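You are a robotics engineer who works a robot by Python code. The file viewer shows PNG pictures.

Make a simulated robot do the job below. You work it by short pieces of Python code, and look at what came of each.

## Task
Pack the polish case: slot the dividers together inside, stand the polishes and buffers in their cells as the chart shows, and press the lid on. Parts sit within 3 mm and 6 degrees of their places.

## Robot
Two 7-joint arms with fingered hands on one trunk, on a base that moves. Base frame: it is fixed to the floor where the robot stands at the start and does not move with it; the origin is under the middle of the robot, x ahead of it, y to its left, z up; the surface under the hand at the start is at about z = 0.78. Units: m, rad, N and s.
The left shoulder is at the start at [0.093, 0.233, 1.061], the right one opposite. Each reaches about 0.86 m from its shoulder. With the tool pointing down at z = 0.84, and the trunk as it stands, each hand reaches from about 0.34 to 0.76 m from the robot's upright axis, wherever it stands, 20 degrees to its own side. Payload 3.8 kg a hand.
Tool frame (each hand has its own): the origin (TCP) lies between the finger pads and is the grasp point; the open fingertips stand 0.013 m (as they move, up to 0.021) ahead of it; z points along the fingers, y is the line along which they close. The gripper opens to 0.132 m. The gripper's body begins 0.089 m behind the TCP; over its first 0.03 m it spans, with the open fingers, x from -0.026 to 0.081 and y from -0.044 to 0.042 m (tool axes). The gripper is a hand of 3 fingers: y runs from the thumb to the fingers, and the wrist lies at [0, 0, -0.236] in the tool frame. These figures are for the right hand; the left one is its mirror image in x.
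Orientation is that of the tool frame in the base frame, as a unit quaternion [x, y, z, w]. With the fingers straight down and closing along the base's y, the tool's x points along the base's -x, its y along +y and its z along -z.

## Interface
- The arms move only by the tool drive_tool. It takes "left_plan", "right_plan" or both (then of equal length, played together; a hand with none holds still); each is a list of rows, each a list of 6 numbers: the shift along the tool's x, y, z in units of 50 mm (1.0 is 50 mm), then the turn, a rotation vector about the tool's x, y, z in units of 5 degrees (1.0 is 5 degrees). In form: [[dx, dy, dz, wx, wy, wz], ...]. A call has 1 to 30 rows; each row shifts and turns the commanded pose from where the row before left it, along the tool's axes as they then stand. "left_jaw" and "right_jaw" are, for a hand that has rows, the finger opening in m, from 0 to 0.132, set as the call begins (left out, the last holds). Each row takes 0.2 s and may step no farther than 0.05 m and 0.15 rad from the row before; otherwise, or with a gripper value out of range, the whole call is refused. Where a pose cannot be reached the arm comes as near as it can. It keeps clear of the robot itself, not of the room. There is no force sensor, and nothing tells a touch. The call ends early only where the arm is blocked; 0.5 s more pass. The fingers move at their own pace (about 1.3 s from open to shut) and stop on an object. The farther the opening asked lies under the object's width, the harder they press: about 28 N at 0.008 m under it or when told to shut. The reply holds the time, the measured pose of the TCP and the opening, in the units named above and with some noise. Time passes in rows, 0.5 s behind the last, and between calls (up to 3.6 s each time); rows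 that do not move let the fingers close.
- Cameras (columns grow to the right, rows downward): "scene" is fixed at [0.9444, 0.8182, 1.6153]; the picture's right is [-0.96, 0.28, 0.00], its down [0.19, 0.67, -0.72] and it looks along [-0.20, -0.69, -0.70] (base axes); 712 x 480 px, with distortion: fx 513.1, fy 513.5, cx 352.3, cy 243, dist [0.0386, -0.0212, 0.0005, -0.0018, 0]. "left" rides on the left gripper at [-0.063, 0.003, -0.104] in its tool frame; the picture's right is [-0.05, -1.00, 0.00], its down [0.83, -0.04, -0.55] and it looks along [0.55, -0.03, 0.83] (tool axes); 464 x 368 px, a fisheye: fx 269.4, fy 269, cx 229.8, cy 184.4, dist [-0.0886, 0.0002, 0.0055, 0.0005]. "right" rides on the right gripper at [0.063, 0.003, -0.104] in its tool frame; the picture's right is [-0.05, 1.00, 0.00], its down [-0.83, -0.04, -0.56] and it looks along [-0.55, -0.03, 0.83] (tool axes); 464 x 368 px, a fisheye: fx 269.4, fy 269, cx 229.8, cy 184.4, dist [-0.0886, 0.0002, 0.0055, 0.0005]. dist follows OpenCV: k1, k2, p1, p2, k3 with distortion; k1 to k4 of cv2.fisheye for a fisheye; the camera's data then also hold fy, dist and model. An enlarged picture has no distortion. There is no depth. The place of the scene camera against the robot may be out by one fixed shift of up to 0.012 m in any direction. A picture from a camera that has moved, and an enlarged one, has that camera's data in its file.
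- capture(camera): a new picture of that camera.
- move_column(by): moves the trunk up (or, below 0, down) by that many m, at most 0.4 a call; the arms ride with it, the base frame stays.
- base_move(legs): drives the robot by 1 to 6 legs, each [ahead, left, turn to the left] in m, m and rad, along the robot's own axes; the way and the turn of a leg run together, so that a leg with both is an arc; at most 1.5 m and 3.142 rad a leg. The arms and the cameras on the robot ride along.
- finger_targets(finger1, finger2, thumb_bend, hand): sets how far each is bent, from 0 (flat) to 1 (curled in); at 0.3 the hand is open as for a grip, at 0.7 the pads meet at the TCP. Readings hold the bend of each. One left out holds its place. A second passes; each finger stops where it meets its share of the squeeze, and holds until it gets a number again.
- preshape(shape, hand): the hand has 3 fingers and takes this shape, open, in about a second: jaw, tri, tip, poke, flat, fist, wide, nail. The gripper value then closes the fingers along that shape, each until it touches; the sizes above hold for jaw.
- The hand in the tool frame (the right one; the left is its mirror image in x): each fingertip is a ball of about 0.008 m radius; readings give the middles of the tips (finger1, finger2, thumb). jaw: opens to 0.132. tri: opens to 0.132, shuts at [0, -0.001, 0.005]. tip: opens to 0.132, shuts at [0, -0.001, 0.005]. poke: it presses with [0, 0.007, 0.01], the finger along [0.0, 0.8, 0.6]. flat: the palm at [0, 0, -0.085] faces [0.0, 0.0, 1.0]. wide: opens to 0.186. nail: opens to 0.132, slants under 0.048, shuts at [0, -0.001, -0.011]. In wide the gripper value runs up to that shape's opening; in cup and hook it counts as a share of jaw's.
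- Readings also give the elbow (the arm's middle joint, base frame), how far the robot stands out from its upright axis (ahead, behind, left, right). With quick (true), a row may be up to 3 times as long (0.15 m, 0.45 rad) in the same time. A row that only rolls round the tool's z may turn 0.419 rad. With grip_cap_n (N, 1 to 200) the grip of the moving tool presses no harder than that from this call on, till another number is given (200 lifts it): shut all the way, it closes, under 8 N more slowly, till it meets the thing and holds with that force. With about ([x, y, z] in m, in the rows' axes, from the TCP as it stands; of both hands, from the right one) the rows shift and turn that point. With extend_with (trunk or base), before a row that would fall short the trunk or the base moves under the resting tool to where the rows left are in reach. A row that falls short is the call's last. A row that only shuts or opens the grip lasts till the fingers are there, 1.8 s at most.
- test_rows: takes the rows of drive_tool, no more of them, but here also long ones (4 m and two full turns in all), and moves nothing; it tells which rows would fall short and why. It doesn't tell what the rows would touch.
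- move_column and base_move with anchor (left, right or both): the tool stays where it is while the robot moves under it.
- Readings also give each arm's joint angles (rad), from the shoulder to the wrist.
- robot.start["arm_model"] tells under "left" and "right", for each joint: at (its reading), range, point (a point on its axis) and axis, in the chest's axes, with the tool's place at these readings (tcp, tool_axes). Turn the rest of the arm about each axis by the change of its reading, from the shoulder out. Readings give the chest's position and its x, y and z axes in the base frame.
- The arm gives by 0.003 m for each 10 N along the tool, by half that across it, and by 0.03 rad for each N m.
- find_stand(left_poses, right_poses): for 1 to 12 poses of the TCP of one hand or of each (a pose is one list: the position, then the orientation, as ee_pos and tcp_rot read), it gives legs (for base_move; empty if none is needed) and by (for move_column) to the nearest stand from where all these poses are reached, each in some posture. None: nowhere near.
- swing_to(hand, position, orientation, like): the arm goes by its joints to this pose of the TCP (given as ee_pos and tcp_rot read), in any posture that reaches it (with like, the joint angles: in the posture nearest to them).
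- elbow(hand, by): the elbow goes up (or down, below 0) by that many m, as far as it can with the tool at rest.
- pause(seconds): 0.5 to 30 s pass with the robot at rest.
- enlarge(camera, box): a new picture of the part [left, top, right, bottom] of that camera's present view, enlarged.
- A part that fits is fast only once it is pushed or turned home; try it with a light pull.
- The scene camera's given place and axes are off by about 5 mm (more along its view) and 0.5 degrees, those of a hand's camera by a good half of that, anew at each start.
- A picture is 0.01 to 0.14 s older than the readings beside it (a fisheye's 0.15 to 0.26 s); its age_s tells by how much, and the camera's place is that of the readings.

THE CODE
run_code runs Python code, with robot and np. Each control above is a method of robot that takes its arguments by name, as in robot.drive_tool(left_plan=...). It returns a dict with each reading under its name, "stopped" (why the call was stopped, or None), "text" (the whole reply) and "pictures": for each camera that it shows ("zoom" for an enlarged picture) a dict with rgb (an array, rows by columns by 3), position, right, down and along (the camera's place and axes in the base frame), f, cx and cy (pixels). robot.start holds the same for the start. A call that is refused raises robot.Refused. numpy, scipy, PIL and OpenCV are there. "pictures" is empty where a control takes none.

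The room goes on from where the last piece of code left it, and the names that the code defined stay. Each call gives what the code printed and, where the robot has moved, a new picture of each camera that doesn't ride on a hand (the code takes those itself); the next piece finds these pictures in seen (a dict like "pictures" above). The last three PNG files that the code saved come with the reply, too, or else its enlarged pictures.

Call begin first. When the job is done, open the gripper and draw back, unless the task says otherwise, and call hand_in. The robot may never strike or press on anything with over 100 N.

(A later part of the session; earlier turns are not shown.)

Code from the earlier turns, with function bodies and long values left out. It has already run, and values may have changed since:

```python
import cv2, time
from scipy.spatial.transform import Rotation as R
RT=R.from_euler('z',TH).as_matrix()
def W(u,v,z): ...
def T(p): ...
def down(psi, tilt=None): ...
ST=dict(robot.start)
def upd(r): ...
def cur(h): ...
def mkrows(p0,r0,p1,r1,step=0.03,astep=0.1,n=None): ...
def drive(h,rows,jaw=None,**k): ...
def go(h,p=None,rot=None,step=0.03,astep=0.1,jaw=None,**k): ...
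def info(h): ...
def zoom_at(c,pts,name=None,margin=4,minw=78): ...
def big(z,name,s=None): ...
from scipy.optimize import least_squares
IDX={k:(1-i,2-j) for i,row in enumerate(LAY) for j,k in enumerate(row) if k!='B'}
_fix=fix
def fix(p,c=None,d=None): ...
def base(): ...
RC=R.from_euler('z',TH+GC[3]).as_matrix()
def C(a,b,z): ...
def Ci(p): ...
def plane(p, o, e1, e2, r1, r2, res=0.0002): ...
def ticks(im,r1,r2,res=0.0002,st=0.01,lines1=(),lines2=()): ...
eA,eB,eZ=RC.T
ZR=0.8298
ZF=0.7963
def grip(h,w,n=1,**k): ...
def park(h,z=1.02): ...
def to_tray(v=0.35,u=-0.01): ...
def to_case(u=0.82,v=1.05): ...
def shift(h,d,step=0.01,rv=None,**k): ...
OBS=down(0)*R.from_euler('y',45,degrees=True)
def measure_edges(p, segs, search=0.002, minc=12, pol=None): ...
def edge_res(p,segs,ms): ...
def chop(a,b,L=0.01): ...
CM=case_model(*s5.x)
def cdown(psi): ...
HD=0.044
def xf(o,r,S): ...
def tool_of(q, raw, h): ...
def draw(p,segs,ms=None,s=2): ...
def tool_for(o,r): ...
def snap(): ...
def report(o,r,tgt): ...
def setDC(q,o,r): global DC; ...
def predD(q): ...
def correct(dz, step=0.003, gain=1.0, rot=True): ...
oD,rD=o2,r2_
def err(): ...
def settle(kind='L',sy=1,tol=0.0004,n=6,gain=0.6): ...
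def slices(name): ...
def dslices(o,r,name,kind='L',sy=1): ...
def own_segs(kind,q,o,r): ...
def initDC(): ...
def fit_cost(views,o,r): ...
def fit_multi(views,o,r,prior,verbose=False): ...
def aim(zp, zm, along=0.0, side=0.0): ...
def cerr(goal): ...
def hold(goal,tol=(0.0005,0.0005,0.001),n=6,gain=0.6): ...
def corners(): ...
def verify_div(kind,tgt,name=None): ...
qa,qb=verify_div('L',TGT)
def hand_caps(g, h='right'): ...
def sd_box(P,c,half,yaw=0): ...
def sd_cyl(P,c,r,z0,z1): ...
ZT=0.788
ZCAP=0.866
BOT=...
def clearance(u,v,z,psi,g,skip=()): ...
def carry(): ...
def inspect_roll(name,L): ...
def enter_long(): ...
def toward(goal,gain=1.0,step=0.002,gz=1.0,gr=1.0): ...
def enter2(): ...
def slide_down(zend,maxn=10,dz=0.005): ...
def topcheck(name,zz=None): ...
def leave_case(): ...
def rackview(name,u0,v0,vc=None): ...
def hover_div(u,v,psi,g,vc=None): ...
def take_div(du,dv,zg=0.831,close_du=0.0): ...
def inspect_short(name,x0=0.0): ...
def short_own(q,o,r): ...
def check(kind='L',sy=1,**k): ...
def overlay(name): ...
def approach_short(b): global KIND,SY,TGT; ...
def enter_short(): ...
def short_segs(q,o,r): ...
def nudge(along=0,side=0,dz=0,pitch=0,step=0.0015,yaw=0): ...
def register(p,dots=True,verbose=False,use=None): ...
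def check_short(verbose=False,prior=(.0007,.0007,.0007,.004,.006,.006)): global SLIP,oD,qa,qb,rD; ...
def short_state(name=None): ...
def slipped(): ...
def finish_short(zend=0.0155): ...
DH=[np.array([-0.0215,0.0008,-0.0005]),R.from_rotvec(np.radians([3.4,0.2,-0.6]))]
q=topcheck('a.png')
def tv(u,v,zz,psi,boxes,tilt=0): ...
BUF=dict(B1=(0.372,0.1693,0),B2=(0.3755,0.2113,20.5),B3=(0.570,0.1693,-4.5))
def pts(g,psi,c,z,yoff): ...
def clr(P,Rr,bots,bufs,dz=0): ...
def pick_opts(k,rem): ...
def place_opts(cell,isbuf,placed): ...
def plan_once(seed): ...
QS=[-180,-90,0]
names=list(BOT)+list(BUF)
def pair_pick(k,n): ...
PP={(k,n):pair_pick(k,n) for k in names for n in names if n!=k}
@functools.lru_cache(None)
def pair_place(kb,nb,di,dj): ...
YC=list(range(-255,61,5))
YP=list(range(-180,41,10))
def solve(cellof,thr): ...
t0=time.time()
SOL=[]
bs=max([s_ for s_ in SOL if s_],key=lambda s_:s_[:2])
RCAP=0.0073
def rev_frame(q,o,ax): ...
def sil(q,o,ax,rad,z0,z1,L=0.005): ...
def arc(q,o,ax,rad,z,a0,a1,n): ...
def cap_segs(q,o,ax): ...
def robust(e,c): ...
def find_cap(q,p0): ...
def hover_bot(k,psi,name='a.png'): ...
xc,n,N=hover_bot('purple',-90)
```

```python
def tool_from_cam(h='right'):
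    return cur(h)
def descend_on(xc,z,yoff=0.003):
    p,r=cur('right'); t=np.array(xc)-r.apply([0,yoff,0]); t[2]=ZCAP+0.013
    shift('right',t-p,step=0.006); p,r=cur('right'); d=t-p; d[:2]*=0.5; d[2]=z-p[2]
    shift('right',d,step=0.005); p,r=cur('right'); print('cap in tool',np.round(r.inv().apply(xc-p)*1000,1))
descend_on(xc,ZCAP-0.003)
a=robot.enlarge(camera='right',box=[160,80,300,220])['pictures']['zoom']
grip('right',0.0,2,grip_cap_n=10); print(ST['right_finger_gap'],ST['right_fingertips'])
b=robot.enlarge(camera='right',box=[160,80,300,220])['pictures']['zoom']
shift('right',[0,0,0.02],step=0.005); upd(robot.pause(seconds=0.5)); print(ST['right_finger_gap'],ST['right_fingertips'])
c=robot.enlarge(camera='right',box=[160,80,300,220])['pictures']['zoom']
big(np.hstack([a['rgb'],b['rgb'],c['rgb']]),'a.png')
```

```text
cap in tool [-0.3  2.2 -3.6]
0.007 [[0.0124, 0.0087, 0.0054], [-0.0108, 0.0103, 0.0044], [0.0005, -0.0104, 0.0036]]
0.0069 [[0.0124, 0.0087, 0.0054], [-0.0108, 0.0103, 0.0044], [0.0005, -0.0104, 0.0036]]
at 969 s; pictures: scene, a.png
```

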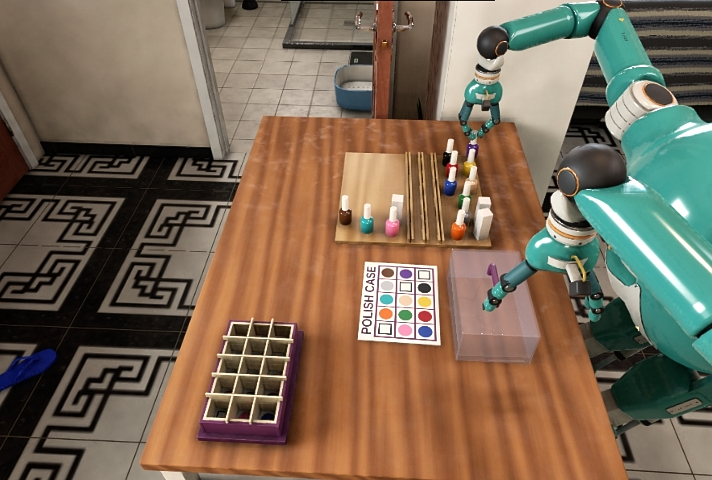

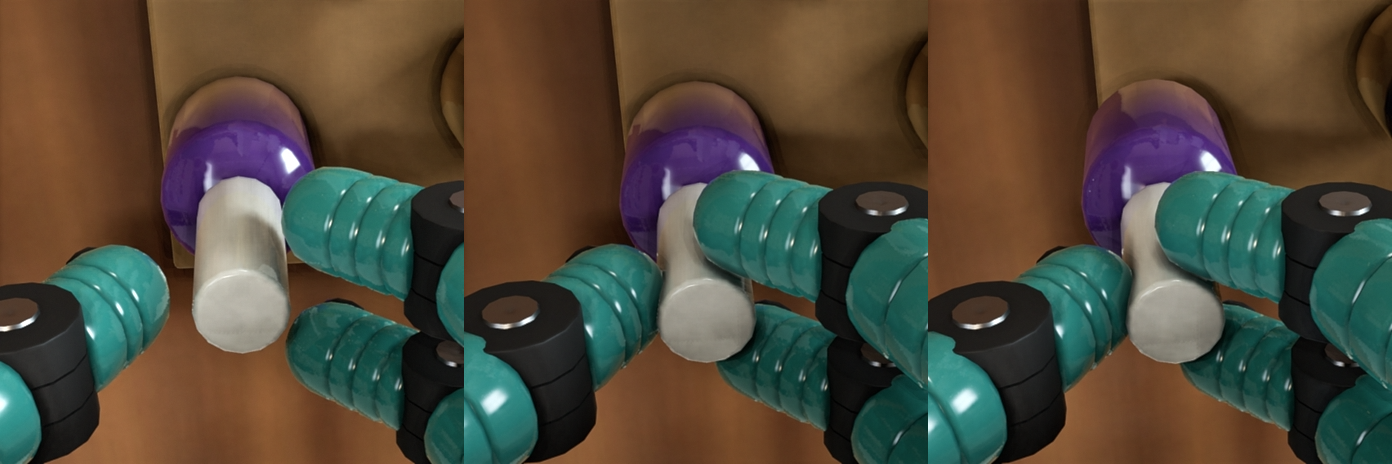

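```python
def carry(z=1.02):
    p,r=cur('right'); go('right',p*[1,1,0]+[0,0,z],r,step=0.015)
    go('right',W(0.42,0.18,z),down(-20),step=0.025,astep=0.1)
    return to_case()
del BOT['purple']; carry()
go('right',C(0,-0.04,0.99),cdown(-90),step=0.02)
go('left',W(1.02,0.58,0.97),down(0)*R.from_euler('y',20,degrees=True))
go('left',W(0.96,0.575,0.93),OBS); upd(robot.pause(seconds=1))
p,r=cur('right'); m=r.as_matrix(); print(ST['right_finger_gap'],ST['right_fingertips'])
z=fix(zoom_at('left',[p+r.apply([a,0,b]) for a in(-.03,.03) for b in(-.01,.08)],minw=60))
r1=(-.03,.03); r2=(-0.085,0.01)
big(ticks(plane(z,p+m[:,1]*0.003,m[:,0],-m[:,2],r1,r2,0.000125),r1,r2,0.000125,st=0.005,lines1=(0,),lines2=(0,)),'a.png',1.01); print(r.inv().apply(z['position']-p))
```

```text
base [  0.824   1.103 -90.164] t 988.9
base [  0.817   1.053 -89.992] t 990.4
0.0064 [[0.0118, 0.0084, 0.0047], [-0.012, 0.0104, 0.0043], [0.0005, -0.0104, 0.0036]]
[0.0059 0.2454 0.0295]
at 997 s; pictures: scene, a.png
```

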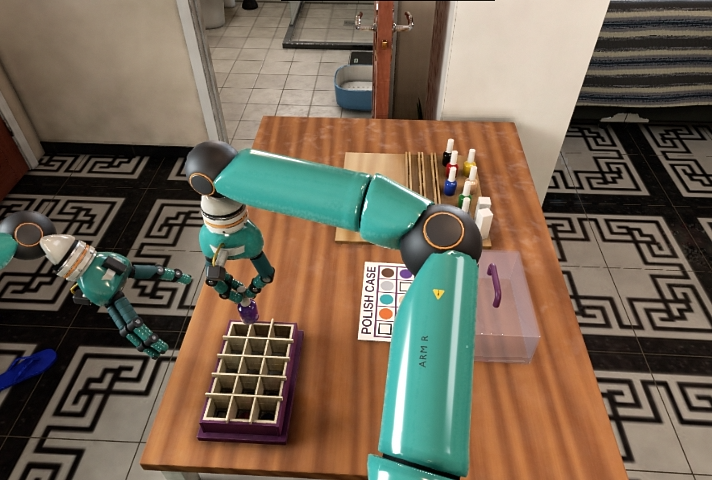

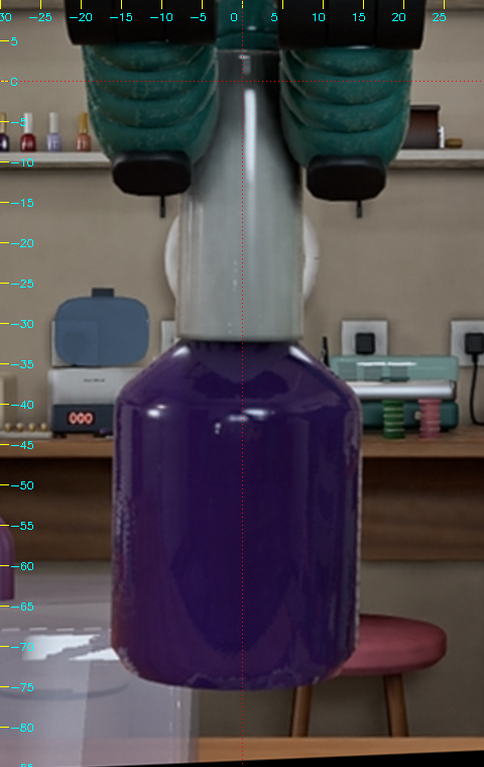

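```python
HB=0.078; RB=0.0153
def bot_segs(q,o,ax,own):
    S=[]
    if own:
        S+=arc(q,o,ax,RCAP,0.0002,115,245,7)[0]
        S+=sil(q,o,ax,RB,0.048,0.071,0.004)[0]
        S+=arc(q,o,ax,RB-0.0002,0.0735,-45,45,6)[0]
    else:
        S+=sil(q,o,ax,RB,0.047,0.072,0.004)[0]+sil(q,o,ax,0.0077,0.022,0.034,0.004)[0]
    return np.array(S)
def buf_segs(q,o,r,own,h=0.013,HBU=0.072):
    c=r.inv().apply(q['position']-o); S=[]
    cs=[(h,h),(-h,h),(-h,-h),(h,-h)]; nrm=[(0,1),(-1,0),(0,-1),(1,0)]  # face i between corner i and i+1
    vis=[c[0]*n[0]+c[1]*n[1]>h for n in nrm]
    for i in range(4):
        a=np.array(cs[i]); b=np.array(cs[(i+1)%4])
        if vis[i]!=vis[i-1]:
            a2=a*(1-0.0004/h); S+=chop((*a2,0.022),(*a2,HBU-0.003),0.006)
        a3,b3=a+(b-a)*0.15,a+(b-a)*0.85
        if vis[i]: S+=chop((*a3,HBU-0.0003),(*b3,HBU-0.0003),0.005)
        elif own: S+=chop((*a3,0.0003),(*b3,0.0003),0.005)
    return xf(o,r,np.array(S))
def item_segs(q,o,r,own):
    S=buf_segs(q,o,r,own) if ISBUF else bot_segs(q,o,r.apply([0,0,1]),own)
    if not own: S=S[S[:,:,2].min(1)>ZVIS]
    else: S=S[S[:,:,2].min(1)>0.835]
    return S
def fit_item(views,o,r,prior,searches=((0.002,0.0008),(0.0012,0.0003),(0.0007,0.0002))):
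    x=np.zeros(6); pr=np.array(prior)
    P=lambda x:(o+r.apply(x[:3]),r*R.from_rotvec(x[3:]))
    for search,c0 in searches:
        o1,r1=P(x); SS=[item_segs(q,o1,r1,own) for q,own in views]
        SS=[r1.inv().apply((S-o1).reshape(-1,3)).reshape(-1,2,3) if len(S) else S for S in SS]
        MS=[measure_edges(q,xf(o1,r1,S),search,4) if len(S) else [] for (q,own),S in zip(views,SS)]
        def f(x):
            e=np.concatenate([edge_res(q,xf(*P(x),S),m) if len(S) else np.zeros(0) for (q,own),S,m in zip(views,SS,MS)])
            return np.r_[robust(e,c0)*c0/0.0002,x/pr]
        x=least_squares(f,x,x_scale=0.001).x
    sc=[(int((np.abs(edge_res(q,xf(*P(x),S),m))<0.0004).sum()) if len(S) else 0,len(S)) for (q,own),S,m in zip(views,SS,MS)]
    return (*P(x),sc)
def item_state():
    H=0.072 if ISBUF else HB; b=Ci(oD+rD.apply([0,0,H]))-[CELL[0]*0.038,CELL[1]*0.038,ZF]; ax=RC.T@rD.apply([0,0,-1]); m=RC.T@rD.as_matrix()
    yaw=(np.degrees(np.arctan2(-m[0,1],m[1,1]))+45)%90-45
    return b,ax[:2],yaw
def look(fit=True,left=True,prior=(.0015,.0015,.0012,.03,.03,.02)):
    global qa,qb,oD,rD,SC
    upd(robot.pause(seconds=0.5)); p,r=cur('right'); c=Ci(p)
    qa=register(fix(zoom_at('right',[p+[0,0,0.01]]+[C(x,np.clip(c[1]+y,-.1,.1),ZR) for x in(-.063,.063) for y in(-.09,.09)])),dots=False)
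    o,r=predD(qa); SC=None
    if fit:
        qz=fix(zoom_at('right',[o+r.apply([x,y,z_]) for x in(-.02,.02) for y in(-.02,.02) for z_ in(0,0.078)])); qz=_fix(qz,'x',qa['d']); views=[(qz,True)]
        if left:
            qb=register(fix(zoom_at('left',[C(x,y,ZR) for x in(-.06,.06) for y in(-.1,.1)]+[o+r.apply([0,0,0.015])])),dots=False)
            qy=_fix(fix(zoom_at('left',[o+r.apply([x,y,z_]) for x in(-.02,.02) for y in(-.02,.02) for z_ in(0,0.08)])),'x',qb['d']); views.append((qy,False))
        o2,r2,SC=fit_item(views,o,r,prior); H=0.072 if ISBUF else HB
        print('  foot moved in grip',np.round(r.inv().apply(o2+r2.apply([0,0,H])-o-r.apply([0,0,H]))*1000,1),SC,end='')
        o,r=o2,r2; setDC(qa,o,r); globals()['LASTV']=views
    oD,rD=o,r; b,ax,yaw=item_state(); print('  foot',np.round(b*1000,1),'tilt',np.round(np.degrees(ax),1),'yaw %.1f'%yaw if ISBUF else '','n',qa['n'])
def item_pic():
    return np.hstack([draw(q,item_segs(q,oD,rD,own),None,1) for q,own in LASTV])
def steer(zfoot,step=0.006,gain=1.0,rot=True):
    H=0.072 if ISBUF else HB; p,r=cur('right'); b0=oD+rD.apply([0,0,H]); b,ax,yaw=item_state()
    a=rD.apply([0,0,-1]); rv=np.cross(a,[0,0,1.])
    if np.linalg.norm(rv)<0.008 or not rot: rv=rv*0
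    if ISBUF and abs(yaw)>0.5 and rot: rv=rv+np.array([0,0,-np.radians(yaw)])
    dR=R.from_rotvec(rv); d=RC@np.array([-b[0]*gain,-b[1]*gain,zfoot-b[2]])
    drive('right',mkrows(p,r,b0+d+dR.apply(p-b0),dR*r,step,0.02))
def hover_cell(cell,psi,isbuf):
    global CELL,ISBUF,DH,ZVIS
    CELL=cell; ISBUF=isbuf; ZVIS=0.845
    DH=[np.array([0,0.0 if isbuf else 0.003,-0.004 if isbuf else -0.0035]),R.identity()]
    rot=cdown(psi); tgt=C(cell[0]*0.038,cell[1]*0.038,0)-rot.apply([0,DH[0][1],0])*[1,1,0]
    go('right',tgt+[0,0,1.0],rot,step=0.025,astep=0.1)
    go('left',W(1.02,0.61,0.97),down(0)*R.from_euler('y',20,degrees=True)) if T(cur('left')[0])[0]>1.0 and cur('left')[0][2]>0.99 else None
    go('left',C(0.165,cell[1]*0.019,0.935),down(0)*R.from_euler('y',38,degrees=True))
    go('right',tgt+[0,0,0.965],rot,step=0.015); upd(robot.pause(seconds=0.5)); initDC()
    look(); look(prior=(.001,.001,.001,.02,.02,.02))
hover_cell((0,-2),-90,False); big(item_pic(),'a.png',1.3)
```

```text
foot moved in grip [-1.4 -2.7  0.5] [(19, 25), (17, 18)]  foot [-2.9 -2.3 93.4] tilt [1.5 1.4]  n 16
  foot moved in grip [ 0.  -0.9  0.7] [(24, 25), (18, 18)]  foot [-3.8 -2.3 92.6] tilt [2.2 1.1]  n 16
at 1001 s; pictures: scene, a.png
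```

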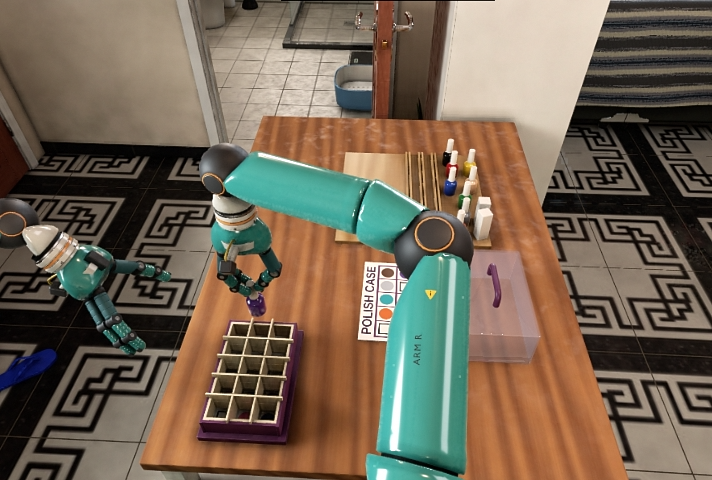

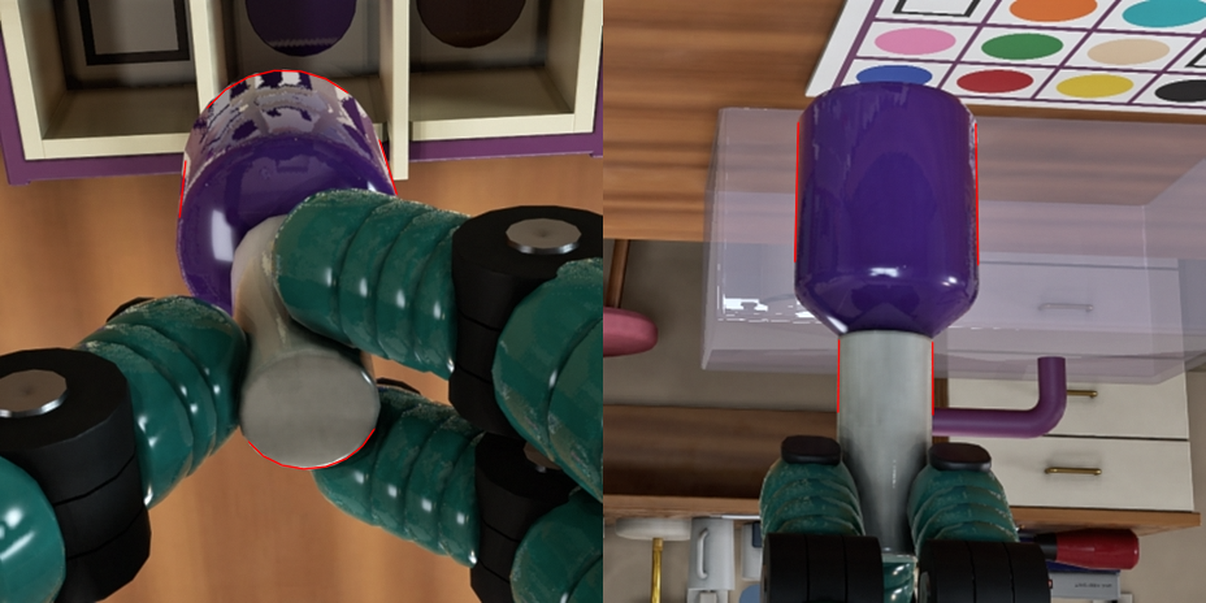

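```python
def lower_item():
    steer(0.086); look(prior=(.001,.001,.001,.02,.02,.02))
    steer(0.052); look(prior=(.0007,.0007,.0007,.01,.01,.01))
    b,ax,yaw=item_state()
    if np.abs(b[:2]).max()>0.0012: steer(0.050,gain=0.8); look(fit=False)
    b,ax,yaw=item_state()
    if np.abs(b[:2]).max()>0.002 or np.abs(ax).max()>0.03: return 'not centred'
    steer(0.022,gain=0.7,rot=False); look(fit=False)
    steer(0.004,gain=0.7,rot=False,step=0.005); look(fit=False)
    return 'low'
def set_down():
    b,ax,yaw=item_state(); steer(-0.0003,gain=0.6,rot=False,step=0.0015); look(fit=False)
    b,ax,yaw=item_state()
    if b[2]>0.0005: steer(-0.0003,gain=0.0,rot=False,step=0.0015); look(fit=False)
res=lower_item(); print(res)
pic=item_pic()
if res=='low': set_down()
big(np.hstack([pic,qa['rgb']]),'a.png')
```

```text
foot moved in grip [ 0.1 -0.4 -0.2] [(24, 25), (15, 18)]  foot [ 0.   0.4 86.5] tilt [ 0.4 -0.1]  n 16
  foot moved in grip [ 0.7  0.  -2.5] [(24, 25), (12, 18)]  foot [ 0.3 -1.5 55.5] tilt [0.3 0.6]  n 13
  foot [-0.4  1.2 49.7] tilt [-0.1  0.1]  n 14
  foot [ 0.1  0.5 21.7] tilt [-0.2  0.1]  n 14
  foot [-0.  -0.3  4.1] tilt [-0.1  0.1]  n 12
low
  foot [-0.   1.8  0.3] tilt [-0.2  0. ]  n 12
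at 1011 s; pictures: scene, a.png
```

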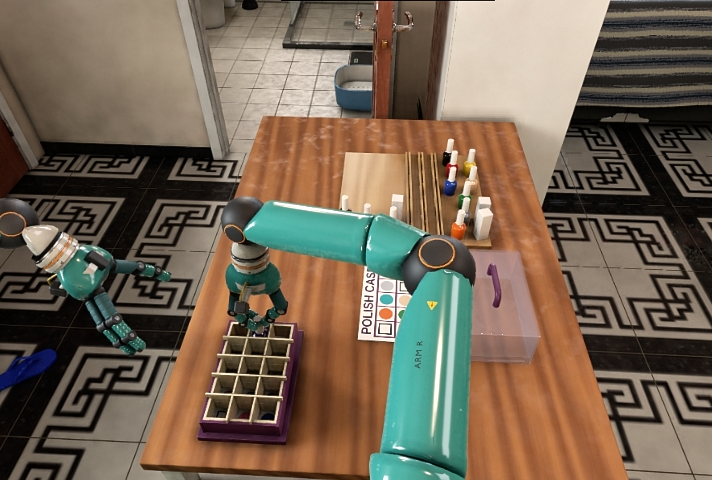

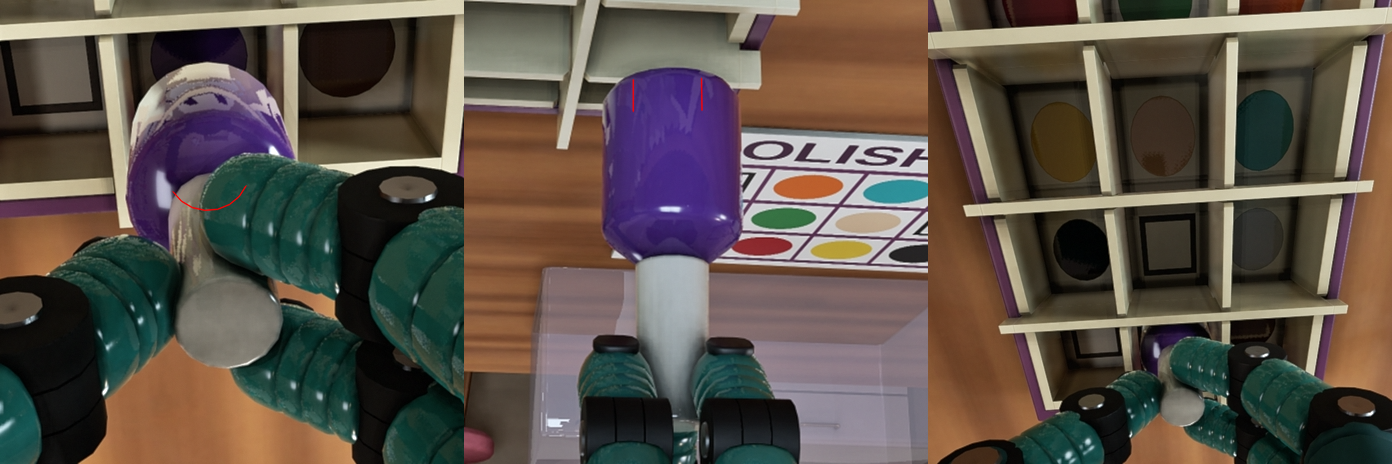

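```python
print(cur('right')[0][2])
DOFF={('L',1):0.0188,('L',-1):-0.0193,('S',-3):-0.0568,('S',-1):-0.0186,('S',1):0.0193,('S',3):0.0574}
def div_model(q):
    c=Ci(q['position']); segs=[];pol=[];ids=[]; zt=ZF+HD-0.0001
    for key,off in DOFF.items():
        if key[0]=='L':
            s_=-np.sign(c[0]-off)
            for j in range(-2,3):
                a,b=C(off+s_*0.0015,j*0.038-0.012,zt),C(off+s_*0.0015,j*0.038+0.012,zt); segs.append((a,b)); pol.append((a+b)/2-s_*eA*0.001); ids.append(key)
        else:
            s_=-np.sign(c[1]-off)
            for i in range(-1,2):
                a,b=C(i*0.038-0.012,off+s_*0.0015,zt),C(i*0.038+0.012,off+s_*0.0015,zt); segs.append((a,b)); pol.append((a+b)/2-s_*eB*0.001); ids.append(key)
    return np.array(segs),pol,ids
S,pol,ids=div_model(q) if False else (None,None,None)
CM0=CM; _register=register
def register(p,**k):
    global CM
    S,pol,ids=div_model(p); CM=(np.r_[CM0[0],S],list(CM0[1])+pol)
    try: return _register(p,**k)
    finally: CM=CM0
look(fit=False); print(qa['d']*1000)
S,pol,ids=div_model(qa); ms=measure_edges(qa,S,0.001,15,pol); print([(ids[m[0]],round(e*1000,2)) for m,e in zip(ms,edge_res(qa,S,ms))])
big(draw(qa,np.r_[S,CM0[0]],ms,2),'a.png')
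```

```text
0.8687
  foot [-0.1  1.7  0.3] tilt [-0.2  0.1]  n 25
[ 0.9291 -0.0529 -0.1048 -0.6752  1.3167 -0.3043]
[(('L', 1), np.float64(0.04)), (('L', 1), np.float64(-0.01)), (('L', 1), np.float64(-0.01)), (('L', -1), np.float64(0.04)), (('L', -1), np.float64(-0.01)), (('L', -1), np.float64(-0.08)), (('S', -3), np.float64(-0.02)), (('S', -3), np.float64(-0.19)), (('S', -3), np.float64(-0.32)), (('S', -1), np.float64(-0.09)), (('S', -1), np.float64(-0.05)), (('S', -1), np.float64(-0.01)), (('S', 1), np.float64(0.24)), (('S', 1), np.float64(0.17)), (('S', 1), np.float64(0.09))]
at 1011 s; pictures: scene, a.png
```

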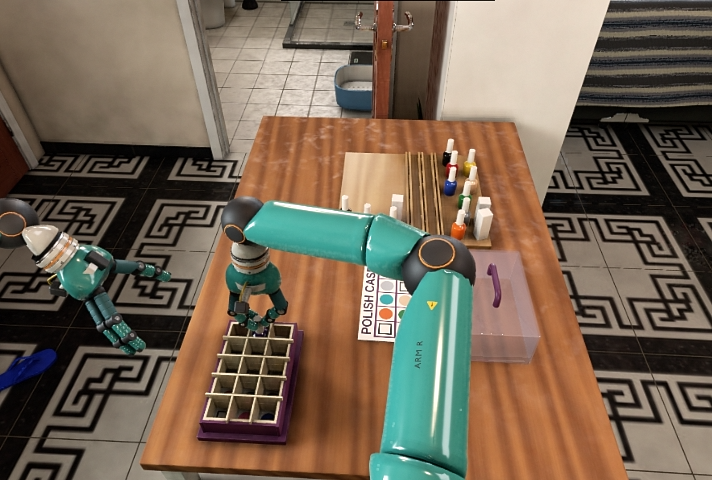

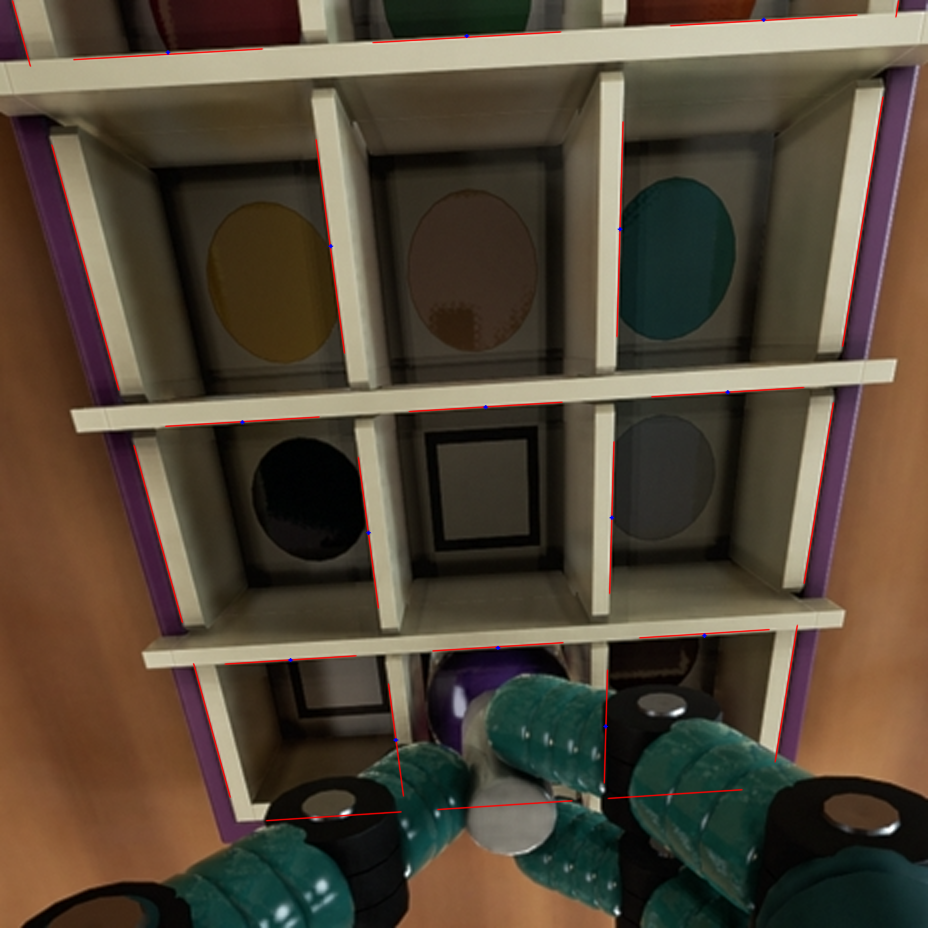

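```python
PLACED={}
def release(g):
    grip('right',g); shift('right',[0,0,0.018],step=0.0045); shift('right',[0,0,0.022],step=0.011)
def verify_item():
    upd(robot.pause(seconds=0.5)); p,r=cur('right'); c=Ci(p); top=C(CELL[0]*0.038,CELL[1]*0.038,ZF+(0.072 if ISBUF else HB))
    qa=register(fix(zoom_at('right',[top]+[C(x,np.clip(c[1]+y,-.1,.1),ZR) for x in(-.063,.063) for y in(-.09,.09)])),dots=False)
    qz=_fix(fix(zoom_at('right',[top+[x,y,z_] for x in(-.025,.025) for y in(-.025,.025) for z_ in(0,-0.04)])),'x',qa['d'])
    if ISBUF:
        r0=cdown(0); o,r2,sc=fit_item([(qz,True)],top,r0,(.003,.003,.0002,.0005,.0005,.05)); m=RC.T@r2.as_matrix()
        print('placed buffer',np.round(Ci(o)[:2]*1000-np.array(CELL)*38,1),'yaw',round(np.degrees(np.arctan2(-m[0,1],m[1,1])),1),sc,qa['n']); S=item_segs(qz,o,r2,True)
    else:
        x,n,N,S=find_cap(qz,top); print('placed',np.round(Ci(x)[:2]*1000-np.array(CELL)*38,1),n,N,qa['n'])
    return draw(qz,S,None,1)
shift('right',[0,0,0.0015]); release(0.016); big(verify_item(),'a.png',1.1)
```

```text
placed [1.3 2. ] 14 16 27
at 1015 s; pictures: scene, a.png
```

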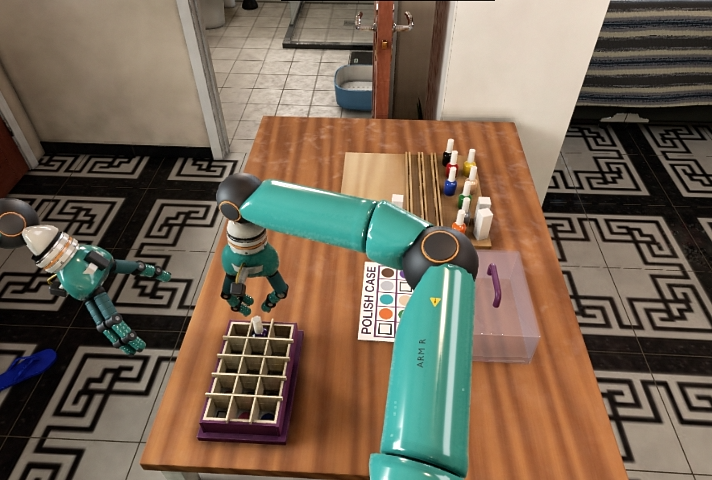

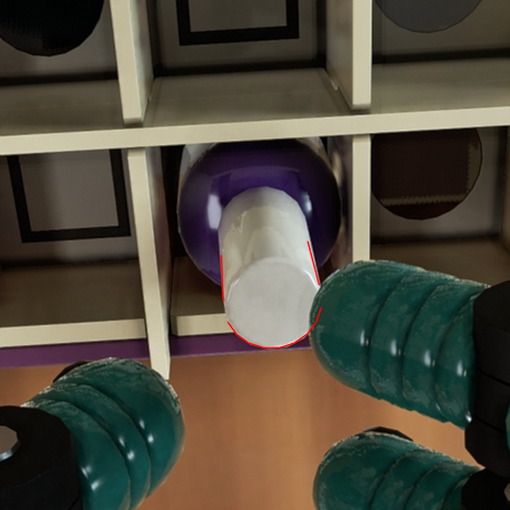

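```python
def descend_on(xc,z,yoff=0.003):
    p,r=cur('right'); t=np.array(xc)-r.apply([0,yoff,0]); t[2]=xc[2]+0.013
    shift('right',t-p,step=0.006); p,r=cur('right'); d=t-p; d[:2]*=0.5; d[2]=z-p[2]
    shift('right',d,step=0.005); p,r=cur('right'); c=r.inv().apply(xc-p); print('top in tool',np.round(c*1000,1)); return c
def close_lift(cap_n=10,h=0.02):
    grip('right',0.0,2,grip_cap_n=cap_n); g=ST['right_finger_gap']
    shift('right',[0,0,h],step=0.005); print('gap',g,ST['right_finger_gap'],ST['right_fingertips'])
    return ST['right_finger_gap']
def hover_cell(cell,psi,isbuf,ztop):
    global CELL,ISBUF,DH,ZVIS
    CELL=cell; ISBUF=isbuf; ZVIS=0.845 if not PLACED else 0.878
    DH=[np.array([0,0.0 if isbuf else 0.0035,ztop]),R.from_rotvec(np.radians([1.5 if isbuf else 2.3,0,0]))]
    rot=cdown(psi); tgt=C(cell[0]*0.038,cell[1]*0.038,0)-rot.apply([0,DH[0][1],0])*[1,1,0]
    go('right',tgt+[0,0,1.0],rot,step=0.025,astep=0.1)
    if cur('left')[0][2]>0.99: go('left',W(1.02,0.61,0.97),down(0)*R.from_euler('y',20,degrees=True))
    go('left',C(0.165,cell[1]*0.019,0.935),down(0)*R.from_euler('y',38,degrees=True))
    go('right',tgt+[0,0,0.965],rot,step=0.015); upd(robot.pause(seconds=0.5)); initDC()
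    look(prior=(.0015,.0015,.0004,.03,.03,.03)); look(prior=(.001,.001,.0003,.02,.02,.02))
def lower_item():
    steer(0.086); look(prior=(.001,.001,.0002,.02,.02,.02)); pic=item_pic()
    if SC[0][0]<0.55*SC[0][1] or SC[1][0]<0.55*SC[1][1]: return 'poor fit',pic
    steer(0.051); look(fit=False)
    b,ax,yaw=item_state()
    if np.abs(b[:2]).max()>0.0012: steer(0.050,gain=0.8); look(fit=False)
    b,ax,yaw=item_state()
    if np.abs(b[:2]).max()>0.002 or np.abs(ax).max()>0.03: return 'not centred',pic
    steer(0.022,gain=0.7,rot=False); look(fit=False)
    steer(0.003,gain=0.7,rot=False,step=0.005); look(fit=False)
    b,ax,yaw=item_state()
    if np.abs(b[:2]).max()>0.0009: steer(0.002,gain=0.8,rot=False); look(fit=False)
    return 'low',pic
def set_down():
    steer(0.0,gain=0.5,rot=False,step=0.0015); look(fit=False)
    b,ax,yaw=item_state()
    if b[2]>0.0008: steer(0.0,gain=0.0,rot=False,step=0.0015); look(fit=False)
    print('TCP z',cur('right')[0][2])
grip('right',0.019)
c=descend_on(C(0.0013,-0.076+0.002,ZF+HB),ZF+HB-0.003); close_lift(); shift('right',[0,0,0.07],step=0.01)
hover_cell((0,-2),-90,False,c[2]); res,pic=lower_item(); print(res)
if res=='low': set_down(); release(0.016); pic=np.hstack([pic,verify_item()])
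big(pic,'a.png')
```

```text
top in tool [-1.5  2.2 -3.8]
gap 0.0051 0.0048 [[0.0119, 0.0041, 0.0041], [-0.012, 0.0134, 0.0058], [-0.0005, -0.0106, 0.0039]]
  foot moved in grip [-2.  -0.2  1.3] [(14, 25), (9, 18)]  foot [-3.5 -2.9 92.8] tilt [1.9 1.1]  n 25
  foot moved in grip [-0.2 -2.4  0.8] [(17, 25), (11, 18)]  foot [-6.  -3.1 92.1] tilt [3.7 0.8]  n 25
  foot moved in grip [ 0.7 -0.9  0.5] [(23, 25), (4, 18)]  foot [-1.3  0.6 85.9] tilt [ 1.  -0.7]  n 27
poor fit
at 1028 s; pictures: scene, a.png
```

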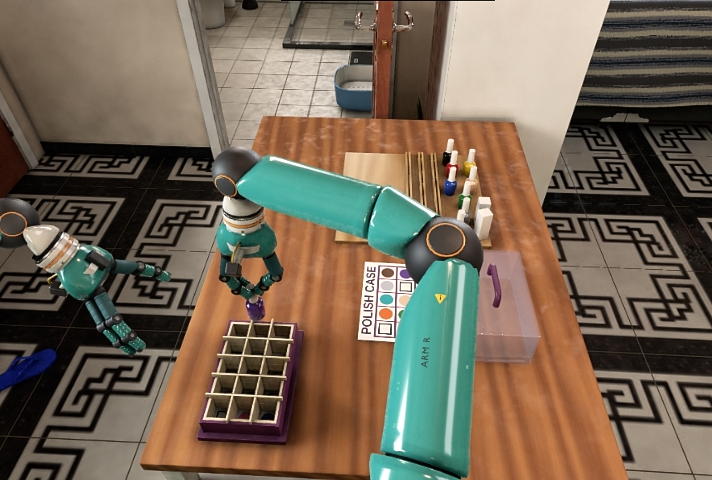

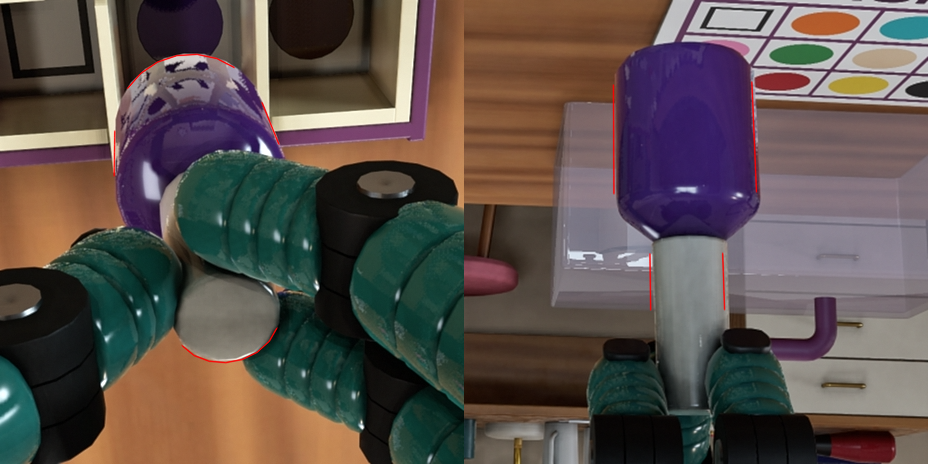

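```python
def bot_segs(q,o,ax,own):
    S=[]
    if own:
        S+=arc(q,o,ax,RCAP,0.0002,115,245,7)[0]
        S+=sil(q,o,ax,RB,0.048,0.071,0.004)[0]
        S+=arc(q,o,ax,RB-0.0002,0.0735,-45,45,6)[0]
    else:
        S+=sil(q,o,ax,RB,0.047,0.072,0.004)[0]+sil(q,o,ax,0.0077,0.022,0.034,0.004)[0]+arc(q,o,ax,0.0078,0.0355,-50,50,5)[0]
    return np.array(S)
for i in range(2): look(prior=(.0015,.0015,.0015,.02,.02,.02))
p,r=cur('right'); print(r.inv().apply(oD-p)*1000,Ci(qb['position']),qb['d']*1000,qb['n'],qa['d']*1000)
big(item_pic(),'a.png',1.3)
```

```text
foot moved in grip [-0.1  0.2  0.9] [(23, 25), (17, 23)]  foot [-1.3  0.5 85. ] tilt [ 0.9 -1.2]  n 27
  foot moved in grip [ 0.1  0.  -0.1] [(19, 25), (19, 23)]  foot [-1.3  0.6 85.1] tilt [ 0.7 -1.5]  n 27
[-2.4898  3.1242 -2.1814] [ 0.274  -0.0343  0.9782] [-0.8892  1.1687  0.2234  0.7082 -0.2623  0.3998] 44 [ 1.213   0.3609 -0.0793  0.4221  1.2117  1.0102]
at 1029 s; pictures: scene, a.png
```

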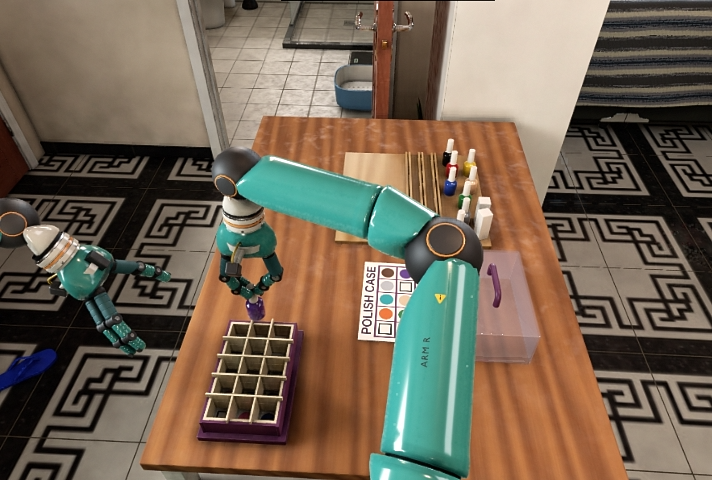

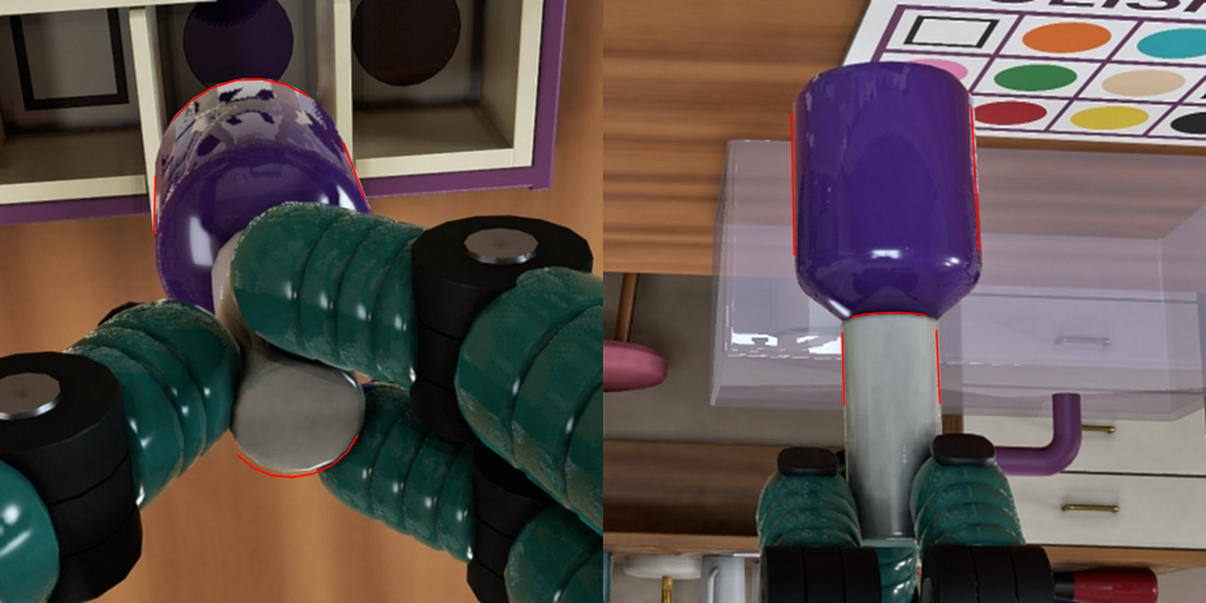

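```python
def lower_item():
    steer(0.086); look(prior=(.001,.001,.001,.02,.02,.02))
    if SC[0][0]<0.6*SC[0][1] or SC[1][0]<0.6*SC[1][1]: look(prior=(.0015,.0015,.0015,.02,.02,.02))
    pic=item_pic()
    if SC[0][0]<0.5*SC[0][1] or SC[1][0]<0.5*SC[1][1]: return 'poor fit',pic
    steer(0.051); look(fit=False)
    b,ax,yaw=item_state()
    if np.abs(b[:2]).max()>0.0012: steer(0.050,gain=0.8); look(fit=False)
    b,ax,yaw=item_state()
    if np.abs(b[:2]).max()>0.002 or np.abs(ax).max()>0.03: return 'not centred',pic
    steer(0.022,gain=0.7,rot=False); look(fit=False)
    steer(0.003,gain=0.7,rot=False,step=0.005); look(fit=False)
    b,ax,yaw=item_state()
    if np.abs(b[:2]).max()>0.0009: steer(0.002,gain=0.8,rot=False); look(fit=False)
    return 'low',pic
res,pic=lower_item(); print(res)
if res=='low': set_down(); release(0.016); pic=np.hstack([pic,verify_item()])
big(pic,'a.png')
```

```text
foot moved in grip [-0.2 -0.1 -0.1] [(22, 25), (22, 23)]  foot [ 0.2  0.1 86.6] tilt [0.1 0.2]  n 26
  foot [ 1.   0.7 50.4] tilt [0.2 0.2]  n 25
  foot [-1.4  0.2 23.2] tilt [0.2 0.3]  n 24
  foot [-0.5 -0.6  1.7] tilt [0.1 0.2]  n 23
low
  foot [-0.5 -0.6  0.7] tilt [0.1 0.3]  n 23
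TCP z 0.8725
placed [1.6 0.4] 16 16 25
at 1041 s; pictures: scene, a.png
```

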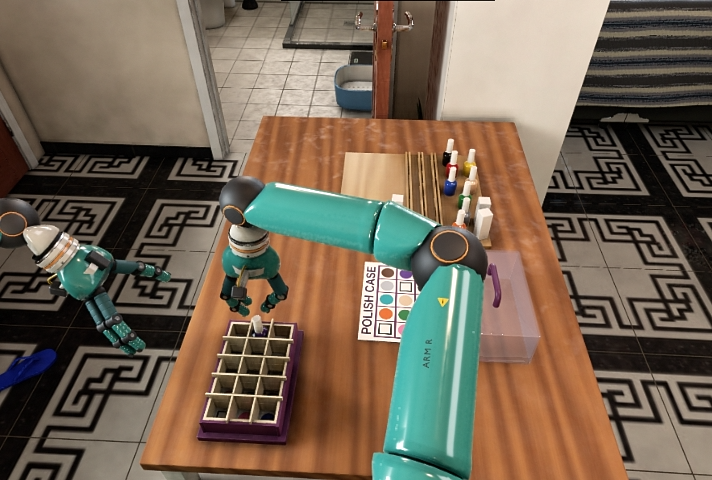

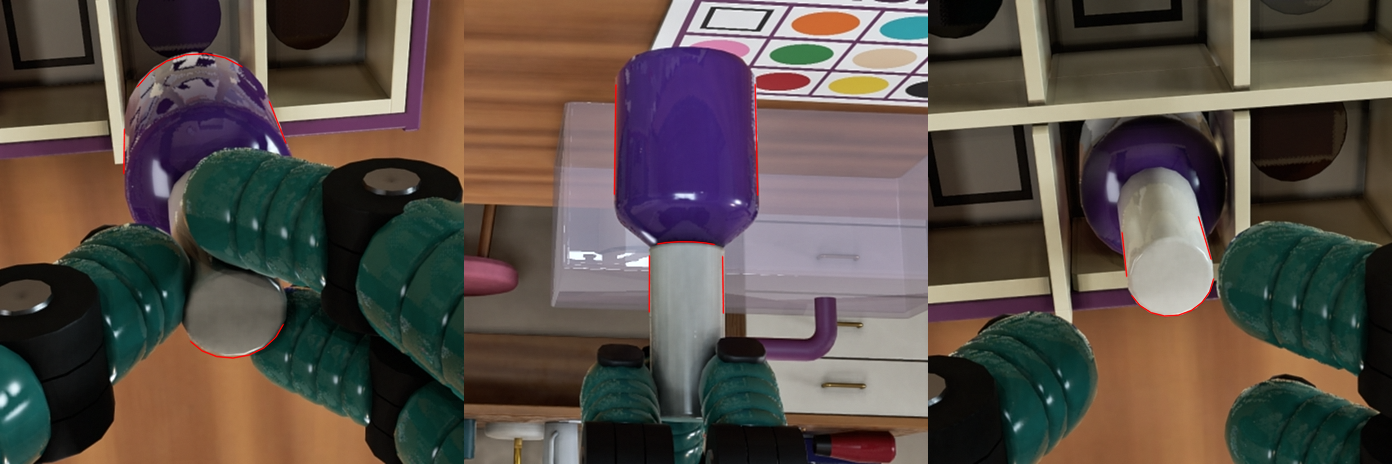

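```python
PLACED['purple']=(0,-2)
BIAS=-0.0012
_item_state=item_state
def item_state():
    b,ax,yaw=_item_state(); y=RC.T@cur('right')[1].apply([0,1,0])
    return b-np.array([y[0],y[1],0])*(0 if ISBUF else BIAS),ax,yaw
def centre_on_cap(xc,yoff=0.003):
    for i in range(3):
        upd(robot.pause(seconds=0.5)); p,r=cur('right')
        q=fix(zoom_at('right',[xc+[a,b,z_] for a in(-.018,.018) for b in(-.018,.018) for z_ in(0,-0.05)]))
        x,n,N,S=find_cap(q,xc); c=r.inv().apply(x-p); print('  cap in tool',np.round(c*1000,1),n,N)
        if n<7: return None,draw(q,S,None,1)
        if (abs(c[0])<0.0007 and abs(c[1]-yoff)<0.0012) or i==2: return c,draw(q,S,None,1)
        shift('right',r.apply([c[0],c[1]-yoff,0])*0.85,step=0.002)
def pick_bottle(k,psi,dep=0.003):
    xc,n,N=hover_bot(k,psi,None)
    if n<7 or np.linalg.norm(T(xc)[:2]-BOT[k])>0.005: return None,None
    descend_on(xc,ZCAP-dep); c,pic=centre_on_cap(xc)
    if c is None: return None,pic
    g=close_lift()
    if not 0.003<g<0.011: return None,pic
    del BOT[k]; return c,pic
def leave_case():
    go('right',cur('right')[0]*[1,1,0]+[0,0,1.0],cur('right')[1])
    go('left',W(1.02,0.64,1.0),down(0)*R.from_euler('y',15,degrees=True)); park('left')
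    turn_to(base()[2]-30); park('right')
    return to_tray()
def yaw_of(h='right'):
    m=RT.T@cur(h)[1].as_matrix(); y=np.degrees(np.arctan2(-m[0,1],m[1,1])); ref=base()[2]-np.degrees(ST['right_joint angles'][6])
    return y+360*round((ref-y)/360)
def turn_to(psi):
    # unwinds the wrist the right way round, in steps under 120 degrees
    y=yaw_of()
    while abs(psi-y)>120:
        y+=np.sign(psi-y)*100; go('right',None,down(y),astep=0.12)
def do_bottle(k,ppsi,cpsi,dep=0.003,g=0.016):
    global pic
    leave_case(); turn_to(ppsi)
    c,pic0=pick_bottle(k,ppsi,dep); pic=pic0
    if c is None: return 'pick failed'
    p,r=cur('right'); go('right',p*[1,1,0]+[0,0,1.02],r,step=0.015); turn_to(-20)
    r_=carry()
    if r_.get('stopped'): return 'walk stopped'
    turn_to(cpsi); hover_cell(IDX[k],cpsi,False,c[2]); res,pic=lower_item()
    if res!='low': return res
    set_down(); release(g); pic=np.hstack([pic,verify_item()]); PLACED[k]=IDX[k]; return 'done'
print(yaw_of()); t0=time.time()
print(do_bottle('red',-30,-90),time.time()-t0); big(pic,'a.png')
```

```text
-90.05289732904694
base [-0.097  0.353 -0.21 ] t 1060.6
base [-0.007  0.343  0.306] t 1062.0
red cap [ 0.4239 -0.0192  0.866 ] moved [-0.6 -0.7] 15 16
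top in tool [-1.4  3.6 -2.6]
  cap in tool [-1.8  3.9 -2.4] 12 16
  cap in tool [ 1.8  1.7 -1.9] 13 16
  cap in tool [ 2.   3.8 -2.1] 15 16
gap 0.0076 0.0076 [[0.0127, 0.009, 0.0052], [-0.0126, 0.0108, 0.0053], [-0.0005, -0.0116, 0.0035]]
base [  0.821   1.105 -90.451] t 1092.4
base [  0.822   1.052 -90.05 ] t 1093.7
  foot moved in grip [-0.5 -0.3 -0.5] [(17, 25), (22, 23)]  foot [-1.5 -1.7 94.9] tilt [ 2.1 -0. ]  n 23
  foot moved in grip [ 0.   2.5 -0. ] [(24, 25), (23, 23)]  foot [ 0.9 -1.7 94.8] tilt [ 0.2 -0.1]  n 23
  foot moved in grip [ 0.1 -0.   0.1] [(25, 25), (23, 23)]  foot [ 0.4  0.1 85.8] tilt [ 0.3 -0.2]  n 23
  foot [ 0.8 -0.1 51.3] tilt [ 0.3 -0.2]  n 23
  foot [ 0.1 -1.3 22.1] tilt [ 0.3 -0.2]  n 25
  foot [-0.3  0.1  2.5] tilt [ 0.3 -0.1]  n 24
  foot [ 0.3  0.1 -0. ] tilt [ 0.3 -0.2]  n 23
TCP z 0.8706
placed [0.6 1.2] 12 16 28
done 257.9004855155945
at 1112 s; pictures: scene, a.png
```

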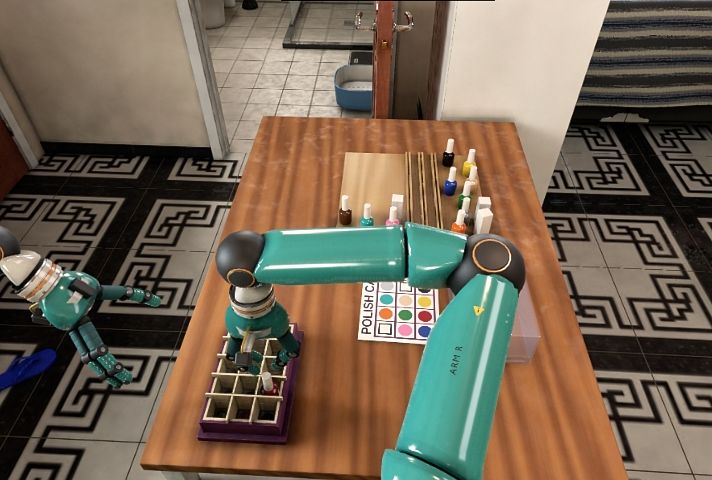

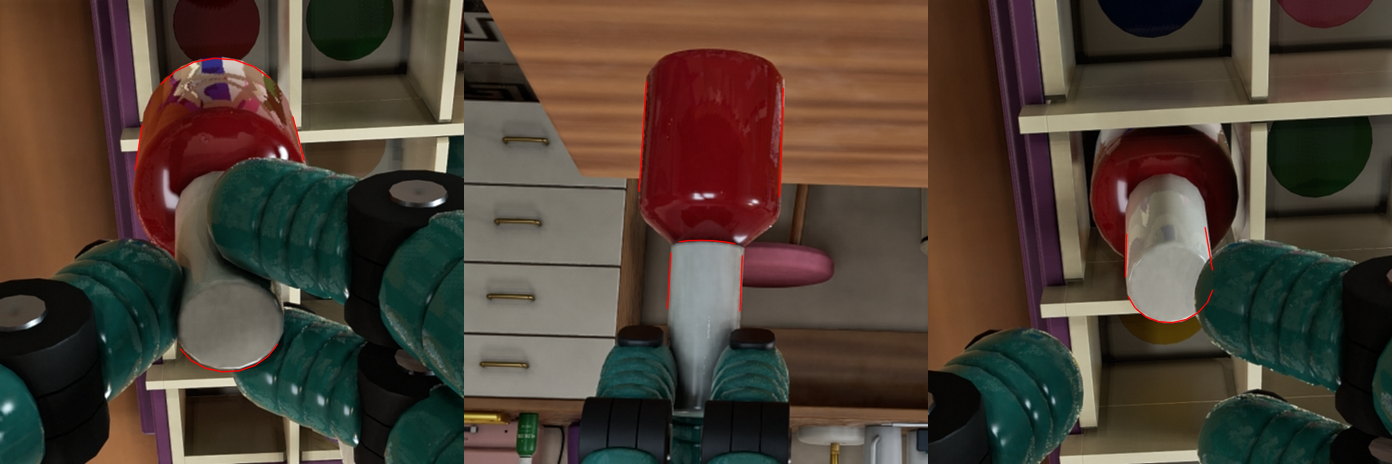

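```python
print(do_bottle('green',-30,-20)); big(pic,'a.png')
```

```text
go: off by [-0.0008  0.0034  0.0031] 0.006226127383311026
base [-0.099  0.349  0.478] t 1132.0
base [-0.009  0.35  -0.095] t 1133.5
green cap [0.4044 0.1068 0.866 ] moved [ 0.4 -1.2] 11 16
top in tool [-0.1  2.7 -3.1]
  cap in tool [ 0.4  2.4 -3. ] 13 16
gap 0.0059 0.006 [[0.0115, 0.0098, 0.0055], [-0.0128, 0.009, 0.0044], [-0.0004, -0.0123, 0.0039]]
base [  0.812   1.128 -88.101] t 1159.9
base [  0.816   1.051 -90.164] t 1161.3
  foot moved in grip [ 2.3  0.2 -0.9] [(22, 25), (22, 23)]  foot [-1.6 -1.5 95. ] tilt [1.3 1.6]  n 32
  foot moved in grip [0.1 0.  0. ] [(23, 25), (22, 23)]  foot [-1.7 -1.5 95. ] tilt [1.3 1.6]  n 32
  foot moved in grip [ 0.1 -0.   0. ] [(24, 25), (22, 23)]  foot [-0.6 -0.3 85.8] tilt [ 0.2 -0. ]  n 38
  foot [-0.4 -0.4 51.1] tilt [ 0.3 -0. ]  n 36
  foot [-0.2 -0.2 21.5] tilt [ 0.3 -0. ]  n 33
  foot [-0.2 -0.2  3.9] tilt [0.3 0.1]  n 36
  foot [-0.3 -0.4 -0.1] tilt [0.3 0. ]  n 37
TCP z 0.8704
placed [-0.3  0. ] 16 16 33
done
at 1182 s; pictures: scene, a.png
```

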